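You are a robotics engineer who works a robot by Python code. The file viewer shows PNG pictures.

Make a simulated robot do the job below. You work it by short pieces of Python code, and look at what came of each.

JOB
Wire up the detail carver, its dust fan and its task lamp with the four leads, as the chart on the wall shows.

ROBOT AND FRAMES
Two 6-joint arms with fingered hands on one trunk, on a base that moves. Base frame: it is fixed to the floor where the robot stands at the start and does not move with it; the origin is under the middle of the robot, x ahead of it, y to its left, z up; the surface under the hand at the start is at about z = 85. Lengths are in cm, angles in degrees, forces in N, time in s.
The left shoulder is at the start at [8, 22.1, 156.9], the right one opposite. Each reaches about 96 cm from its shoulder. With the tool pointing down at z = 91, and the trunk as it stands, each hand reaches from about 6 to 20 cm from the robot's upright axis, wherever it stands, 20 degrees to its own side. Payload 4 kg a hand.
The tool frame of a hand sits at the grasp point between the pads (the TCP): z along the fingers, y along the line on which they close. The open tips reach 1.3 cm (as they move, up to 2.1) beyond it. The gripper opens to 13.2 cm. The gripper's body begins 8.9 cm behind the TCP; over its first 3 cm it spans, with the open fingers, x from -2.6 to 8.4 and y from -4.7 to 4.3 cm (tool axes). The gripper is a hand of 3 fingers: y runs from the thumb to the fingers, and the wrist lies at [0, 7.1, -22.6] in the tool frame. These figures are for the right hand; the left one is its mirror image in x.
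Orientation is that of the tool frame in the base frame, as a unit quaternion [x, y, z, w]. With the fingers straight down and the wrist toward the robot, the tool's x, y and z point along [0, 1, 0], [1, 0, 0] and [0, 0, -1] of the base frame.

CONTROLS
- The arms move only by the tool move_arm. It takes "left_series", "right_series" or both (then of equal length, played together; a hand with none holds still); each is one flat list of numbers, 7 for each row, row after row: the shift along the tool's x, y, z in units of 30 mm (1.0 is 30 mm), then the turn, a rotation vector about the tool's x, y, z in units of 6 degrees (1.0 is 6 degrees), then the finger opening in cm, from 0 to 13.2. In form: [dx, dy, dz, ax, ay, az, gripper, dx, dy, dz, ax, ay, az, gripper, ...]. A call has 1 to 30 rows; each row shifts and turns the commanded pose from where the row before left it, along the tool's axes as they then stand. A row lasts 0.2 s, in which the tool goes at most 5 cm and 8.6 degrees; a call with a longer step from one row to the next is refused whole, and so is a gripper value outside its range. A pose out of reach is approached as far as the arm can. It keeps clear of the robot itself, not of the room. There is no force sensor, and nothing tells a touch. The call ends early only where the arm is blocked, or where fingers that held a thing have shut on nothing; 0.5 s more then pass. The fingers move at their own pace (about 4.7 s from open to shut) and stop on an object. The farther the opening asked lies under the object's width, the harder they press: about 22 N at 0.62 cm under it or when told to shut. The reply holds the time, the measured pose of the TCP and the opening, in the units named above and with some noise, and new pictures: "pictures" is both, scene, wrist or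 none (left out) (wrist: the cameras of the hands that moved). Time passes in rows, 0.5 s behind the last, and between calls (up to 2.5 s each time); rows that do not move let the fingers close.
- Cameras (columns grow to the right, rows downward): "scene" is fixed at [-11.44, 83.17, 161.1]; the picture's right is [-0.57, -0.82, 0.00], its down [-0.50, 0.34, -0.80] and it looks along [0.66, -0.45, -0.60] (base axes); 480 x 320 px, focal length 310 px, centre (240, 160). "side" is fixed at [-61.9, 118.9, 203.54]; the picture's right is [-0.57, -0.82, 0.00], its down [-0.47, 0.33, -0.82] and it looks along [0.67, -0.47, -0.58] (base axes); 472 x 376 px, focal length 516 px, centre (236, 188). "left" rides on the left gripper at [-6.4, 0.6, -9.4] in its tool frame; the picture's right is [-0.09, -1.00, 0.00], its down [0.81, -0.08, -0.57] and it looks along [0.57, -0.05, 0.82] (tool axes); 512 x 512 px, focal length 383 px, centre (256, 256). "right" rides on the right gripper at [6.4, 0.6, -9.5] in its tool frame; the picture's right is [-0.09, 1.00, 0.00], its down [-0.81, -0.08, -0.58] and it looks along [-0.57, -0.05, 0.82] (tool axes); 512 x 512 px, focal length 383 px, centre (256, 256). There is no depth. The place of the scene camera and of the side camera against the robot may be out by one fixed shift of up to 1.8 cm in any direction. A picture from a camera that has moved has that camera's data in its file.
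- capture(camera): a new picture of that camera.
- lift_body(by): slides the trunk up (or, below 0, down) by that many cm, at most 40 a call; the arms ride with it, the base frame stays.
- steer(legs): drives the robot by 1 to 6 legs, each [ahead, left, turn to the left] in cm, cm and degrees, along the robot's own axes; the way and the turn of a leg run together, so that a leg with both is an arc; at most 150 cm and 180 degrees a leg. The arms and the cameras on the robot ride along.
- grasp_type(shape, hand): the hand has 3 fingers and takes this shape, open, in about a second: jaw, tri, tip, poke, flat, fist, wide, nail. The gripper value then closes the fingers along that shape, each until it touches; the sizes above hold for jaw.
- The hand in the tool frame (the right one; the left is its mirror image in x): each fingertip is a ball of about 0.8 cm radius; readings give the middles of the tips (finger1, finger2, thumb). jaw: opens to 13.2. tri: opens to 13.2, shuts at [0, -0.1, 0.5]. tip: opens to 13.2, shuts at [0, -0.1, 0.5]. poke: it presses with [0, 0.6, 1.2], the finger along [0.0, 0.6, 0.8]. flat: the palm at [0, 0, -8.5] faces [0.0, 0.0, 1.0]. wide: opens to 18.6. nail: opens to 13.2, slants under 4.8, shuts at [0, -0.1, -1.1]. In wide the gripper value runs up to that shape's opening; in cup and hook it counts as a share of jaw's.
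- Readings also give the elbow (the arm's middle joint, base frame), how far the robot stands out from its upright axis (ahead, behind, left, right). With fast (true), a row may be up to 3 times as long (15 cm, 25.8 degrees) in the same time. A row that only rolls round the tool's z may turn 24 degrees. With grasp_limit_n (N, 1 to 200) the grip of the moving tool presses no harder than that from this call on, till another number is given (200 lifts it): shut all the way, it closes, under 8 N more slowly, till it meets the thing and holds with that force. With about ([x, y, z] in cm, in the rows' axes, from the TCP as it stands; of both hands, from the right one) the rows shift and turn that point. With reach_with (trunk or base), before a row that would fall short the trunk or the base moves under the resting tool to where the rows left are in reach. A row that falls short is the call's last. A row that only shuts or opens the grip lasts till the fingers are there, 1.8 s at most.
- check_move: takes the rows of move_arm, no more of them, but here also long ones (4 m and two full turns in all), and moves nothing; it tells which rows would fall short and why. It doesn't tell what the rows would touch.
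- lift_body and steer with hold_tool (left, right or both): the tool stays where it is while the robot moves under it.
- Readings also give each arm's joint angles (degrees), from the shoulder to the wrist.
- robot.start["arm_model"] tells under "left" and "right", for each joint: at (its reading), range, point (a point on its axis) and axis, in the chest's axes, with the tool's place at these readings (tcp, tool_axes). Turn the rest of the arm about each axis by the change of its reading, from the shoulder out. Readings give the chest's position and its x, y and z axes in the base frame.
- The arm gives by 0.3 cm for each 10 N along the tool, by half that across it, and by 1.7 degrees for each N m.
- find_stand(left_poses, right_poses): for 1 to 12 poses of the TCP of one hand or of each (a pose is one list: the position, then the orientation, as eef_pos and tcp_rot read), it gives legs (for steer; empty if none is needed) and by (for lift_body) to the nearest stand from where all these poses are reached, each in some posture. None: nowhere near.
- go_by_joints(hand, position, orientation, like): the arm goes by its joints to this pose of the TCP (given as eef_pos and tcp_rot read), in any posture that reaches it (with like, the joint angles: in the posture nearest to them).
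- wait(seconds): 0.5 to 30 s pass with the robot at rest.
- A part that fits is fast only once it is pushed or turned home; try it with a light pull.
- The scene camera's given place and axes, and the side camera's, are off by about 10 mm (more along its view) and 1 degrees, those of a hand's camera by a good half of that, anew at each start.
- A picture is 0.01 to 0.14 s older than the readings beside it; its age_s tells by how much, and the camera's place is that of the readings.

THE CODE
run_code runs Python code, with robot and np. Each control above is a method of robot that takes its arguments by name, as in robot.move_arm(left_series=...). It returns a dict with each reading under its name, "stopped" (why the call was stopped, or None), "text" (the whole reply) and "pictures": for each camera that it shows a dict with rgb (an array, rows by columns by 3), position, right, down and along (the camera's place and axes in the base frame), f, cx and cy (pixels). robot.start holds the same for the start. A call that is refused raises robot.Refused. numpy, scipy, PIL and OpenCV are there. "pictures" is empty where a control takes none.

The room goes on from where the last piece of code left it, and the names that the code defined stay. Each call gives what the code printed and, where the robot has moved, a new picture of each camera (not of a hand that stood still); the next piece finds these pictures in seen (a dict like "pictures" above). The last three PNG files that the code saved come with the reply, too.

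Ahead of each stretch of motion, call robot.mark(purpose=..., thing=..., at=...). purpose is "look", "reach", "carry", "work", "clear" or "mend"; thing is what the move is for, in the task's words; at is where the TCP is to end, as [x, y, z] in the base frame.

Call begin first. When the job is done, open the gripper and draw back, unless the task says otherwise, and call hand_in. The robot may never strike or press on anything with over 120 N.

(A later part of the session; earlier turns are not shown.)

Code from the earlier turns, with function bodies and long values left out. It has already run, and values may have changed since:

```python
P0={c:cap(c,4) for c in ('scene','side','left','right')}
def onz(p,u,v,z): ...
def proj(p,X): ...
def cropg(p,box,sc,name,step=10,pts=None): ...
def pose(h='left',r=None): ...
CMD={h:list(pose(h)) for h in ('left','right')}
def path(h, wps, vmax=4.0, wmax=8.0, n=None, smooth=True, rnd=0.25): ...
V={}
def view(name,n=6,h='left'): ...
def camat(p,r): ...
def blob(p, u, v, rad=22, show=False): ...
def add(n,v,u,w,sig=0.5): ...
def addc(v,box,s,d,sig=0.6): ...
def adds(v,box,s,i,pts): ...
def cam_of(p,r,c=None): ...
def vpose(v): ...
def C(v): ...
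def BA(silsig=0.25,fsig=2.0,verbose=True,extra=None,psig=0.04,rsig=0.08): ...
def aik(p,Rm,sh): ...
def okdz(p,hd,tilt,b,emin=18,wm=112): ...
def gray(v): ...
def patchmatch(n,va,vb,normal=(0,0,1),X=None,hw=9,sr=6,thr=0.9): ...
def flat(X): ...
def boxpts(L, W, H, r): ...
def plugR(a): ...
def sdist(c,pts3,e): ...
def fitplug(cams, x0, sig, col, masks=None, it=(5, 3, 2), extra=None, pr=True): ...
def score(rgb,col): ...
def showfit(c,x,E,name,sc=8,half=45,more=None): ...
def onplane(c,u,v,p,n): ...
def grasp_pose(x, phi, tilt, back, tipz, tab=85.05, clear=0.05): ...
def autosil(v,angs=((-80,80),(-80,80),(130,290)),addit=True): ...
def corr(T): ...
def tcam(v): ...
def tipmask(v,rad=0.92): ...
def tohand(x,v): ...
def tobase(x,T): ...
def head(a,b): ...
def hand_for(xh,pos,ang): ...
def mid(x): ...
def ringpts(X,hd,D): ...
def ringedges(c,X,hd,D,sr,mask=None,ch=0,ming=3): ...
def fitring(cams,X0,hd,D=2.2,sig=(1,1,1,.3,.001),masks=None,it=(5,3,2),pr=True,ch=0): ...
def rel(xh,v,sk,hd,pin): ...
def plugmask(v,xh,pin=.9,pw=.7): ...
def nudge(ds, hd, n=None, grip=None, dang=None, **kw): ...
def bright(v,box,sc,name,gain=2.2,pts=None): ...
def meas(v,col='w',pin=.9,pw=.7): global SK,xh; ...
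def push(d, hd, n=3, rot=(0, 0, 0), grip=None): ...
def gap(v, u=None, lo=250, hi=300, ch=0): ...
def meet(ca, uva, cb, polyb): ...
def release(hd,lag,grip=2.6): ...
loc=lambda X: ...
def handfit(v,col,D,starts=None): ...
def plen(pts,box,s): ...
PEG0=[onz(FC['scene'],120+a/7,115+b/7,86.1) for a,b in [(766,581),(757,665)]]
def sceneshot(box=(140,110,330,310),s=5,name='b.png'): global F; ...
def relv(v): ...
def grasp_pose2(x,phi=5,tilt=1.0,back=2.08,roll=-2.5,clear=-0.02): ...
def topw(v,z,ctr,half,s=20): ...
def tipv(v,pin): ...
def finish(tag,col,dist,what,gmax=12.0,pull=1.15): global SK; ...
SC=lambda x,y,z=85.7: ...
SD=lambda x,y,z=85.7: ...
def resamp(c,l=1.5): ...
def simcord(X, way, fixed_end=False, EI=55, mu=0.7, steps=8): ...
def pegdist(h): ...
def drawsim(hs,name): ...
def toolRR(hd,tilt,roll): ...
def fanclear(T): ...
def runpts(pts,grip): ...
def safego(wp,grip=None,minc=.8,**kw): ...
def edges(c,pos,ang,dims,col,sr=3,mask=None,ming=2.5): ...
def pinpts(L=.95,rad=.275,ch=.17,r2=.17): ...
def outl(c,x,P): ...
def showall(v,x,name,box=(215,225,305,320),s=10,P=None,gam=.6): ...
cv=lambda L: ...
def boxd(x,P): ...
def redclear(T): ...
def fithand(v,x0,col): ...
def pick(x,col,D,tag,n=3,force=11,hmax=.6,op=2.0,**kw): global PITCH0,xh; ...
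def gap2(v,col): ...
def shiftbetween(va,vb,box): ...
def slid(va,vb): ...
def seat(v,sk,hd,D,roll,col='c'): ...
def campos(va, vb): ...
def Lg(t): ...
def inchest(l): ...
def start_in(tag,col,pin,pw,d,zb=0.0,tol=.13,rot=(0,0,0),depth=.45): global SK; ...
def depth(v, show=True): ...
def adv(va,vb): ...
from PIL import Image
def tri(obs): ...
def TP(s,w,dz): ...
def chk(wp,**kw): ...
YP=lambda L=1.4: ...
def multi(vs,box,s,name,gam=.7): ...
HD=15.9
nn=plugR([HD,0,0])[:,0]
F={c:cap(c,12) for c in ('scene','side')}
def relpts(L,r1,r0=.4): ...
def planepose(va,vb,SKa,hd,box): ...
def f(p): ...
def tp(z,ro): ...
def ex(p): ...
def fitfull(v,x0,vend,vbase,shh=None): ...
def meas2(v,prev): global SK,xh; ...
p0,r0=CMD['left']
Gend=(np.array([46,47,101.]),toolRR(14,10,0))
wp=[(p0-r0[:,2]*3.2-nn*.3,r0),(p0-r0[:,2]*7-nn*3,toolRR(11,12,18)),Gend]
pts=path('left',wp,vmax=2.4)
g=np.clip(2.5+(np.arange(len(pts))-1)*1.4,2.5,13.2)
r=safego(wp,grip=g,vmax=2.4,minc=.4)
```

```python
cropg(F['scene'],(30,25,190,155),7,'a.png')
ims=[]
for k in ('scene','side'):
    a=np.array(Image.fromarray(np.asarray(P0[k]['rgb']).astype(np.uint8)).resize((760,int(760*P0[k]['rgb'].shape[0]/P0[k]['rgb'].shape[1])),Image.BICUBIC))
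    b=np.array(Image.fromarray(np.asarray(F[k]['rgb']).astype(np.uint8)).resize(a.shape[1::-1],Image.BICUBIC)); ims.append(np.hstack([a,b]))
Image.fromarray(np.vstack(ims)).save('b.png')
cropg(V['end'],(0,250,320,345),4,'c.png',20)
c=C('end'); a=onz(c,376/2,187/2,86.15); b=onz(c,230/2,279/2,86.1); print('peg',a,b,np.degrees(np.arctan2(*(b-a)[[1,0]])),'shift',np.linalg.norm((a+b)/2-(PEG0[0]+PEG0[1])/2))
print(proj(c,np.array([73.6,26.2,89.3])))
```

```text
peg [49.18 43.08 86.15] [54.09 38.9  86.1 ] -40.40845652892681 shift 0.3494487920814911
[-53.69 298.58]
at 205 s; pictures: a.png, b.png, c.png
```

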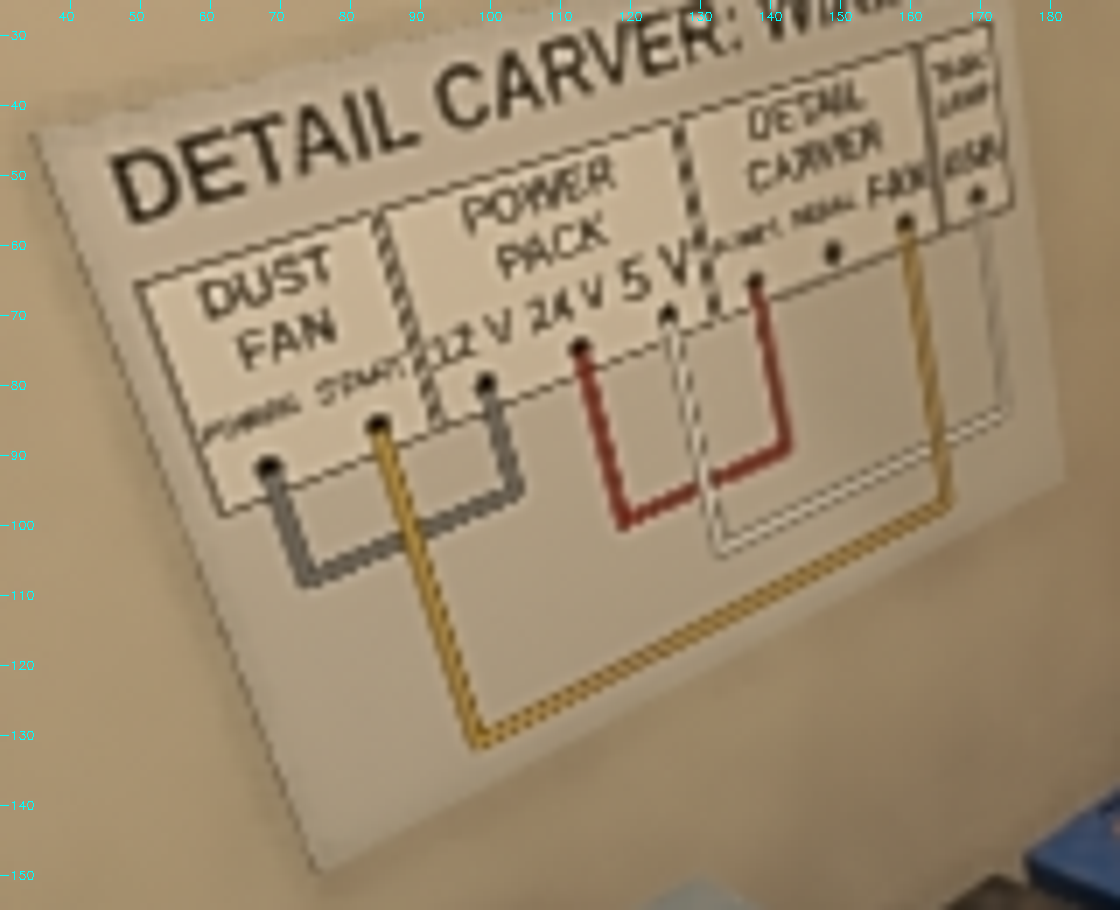

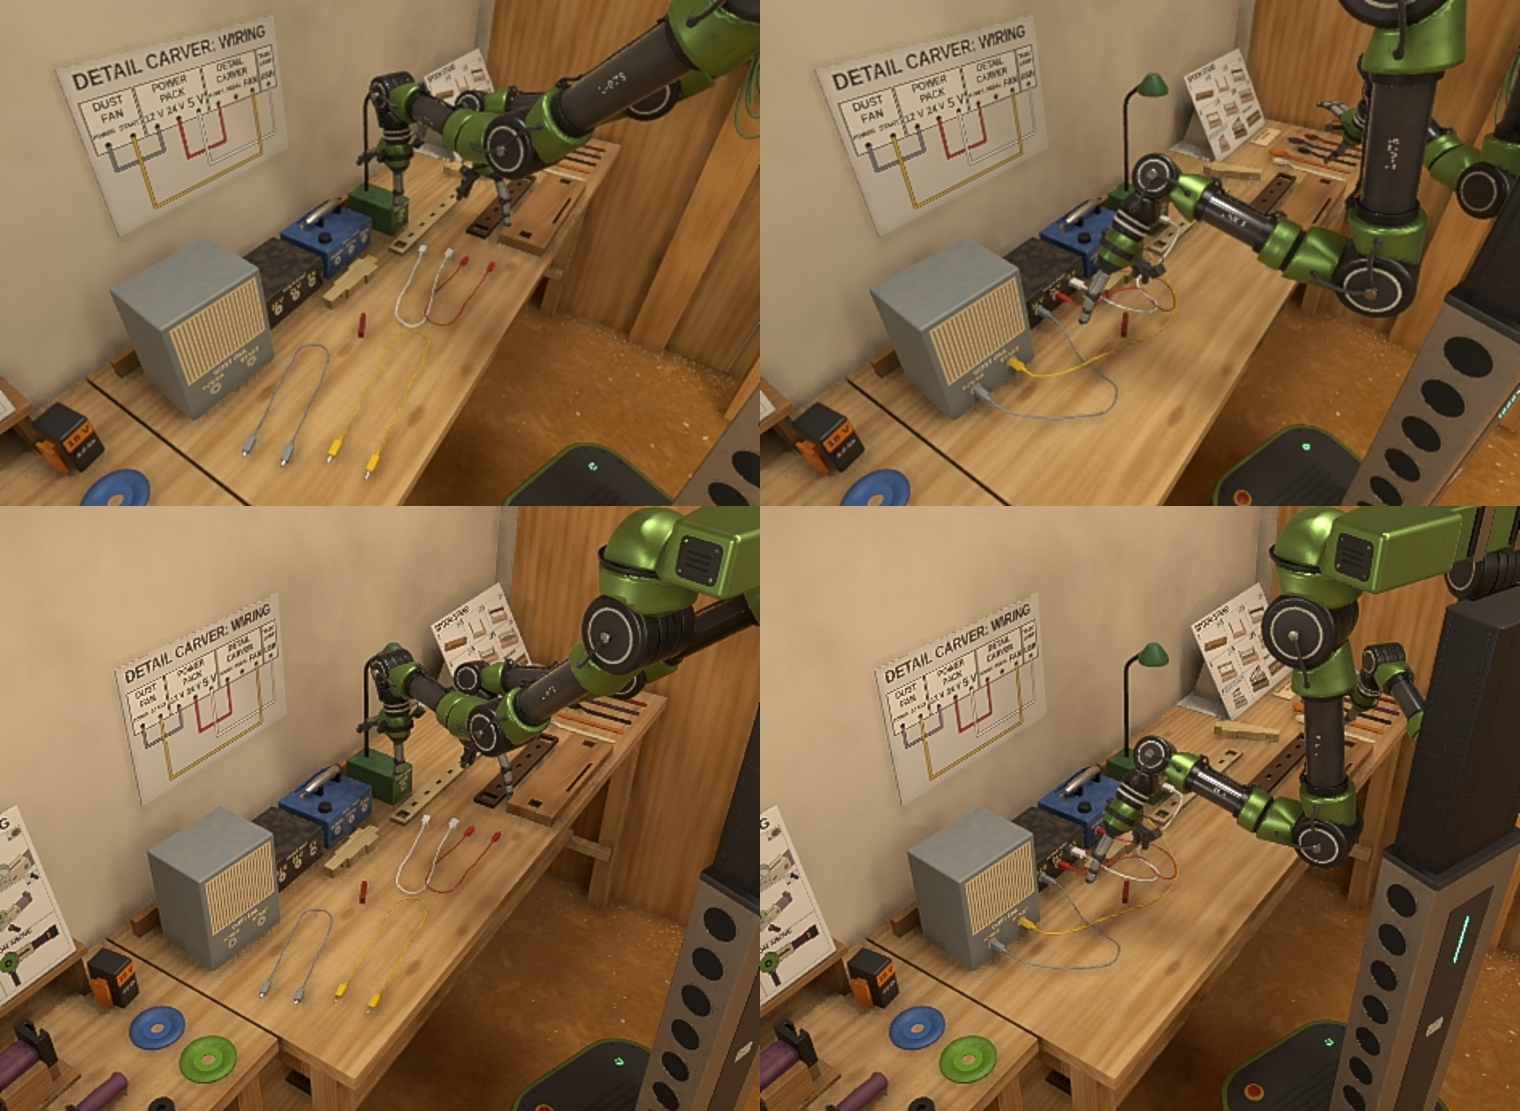

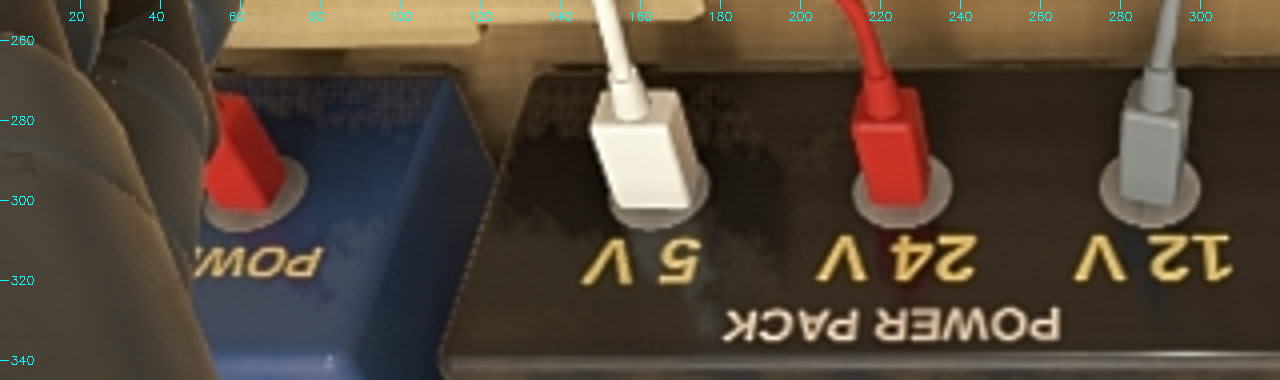

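Request:
hand_in()

```text
Handed in.
```

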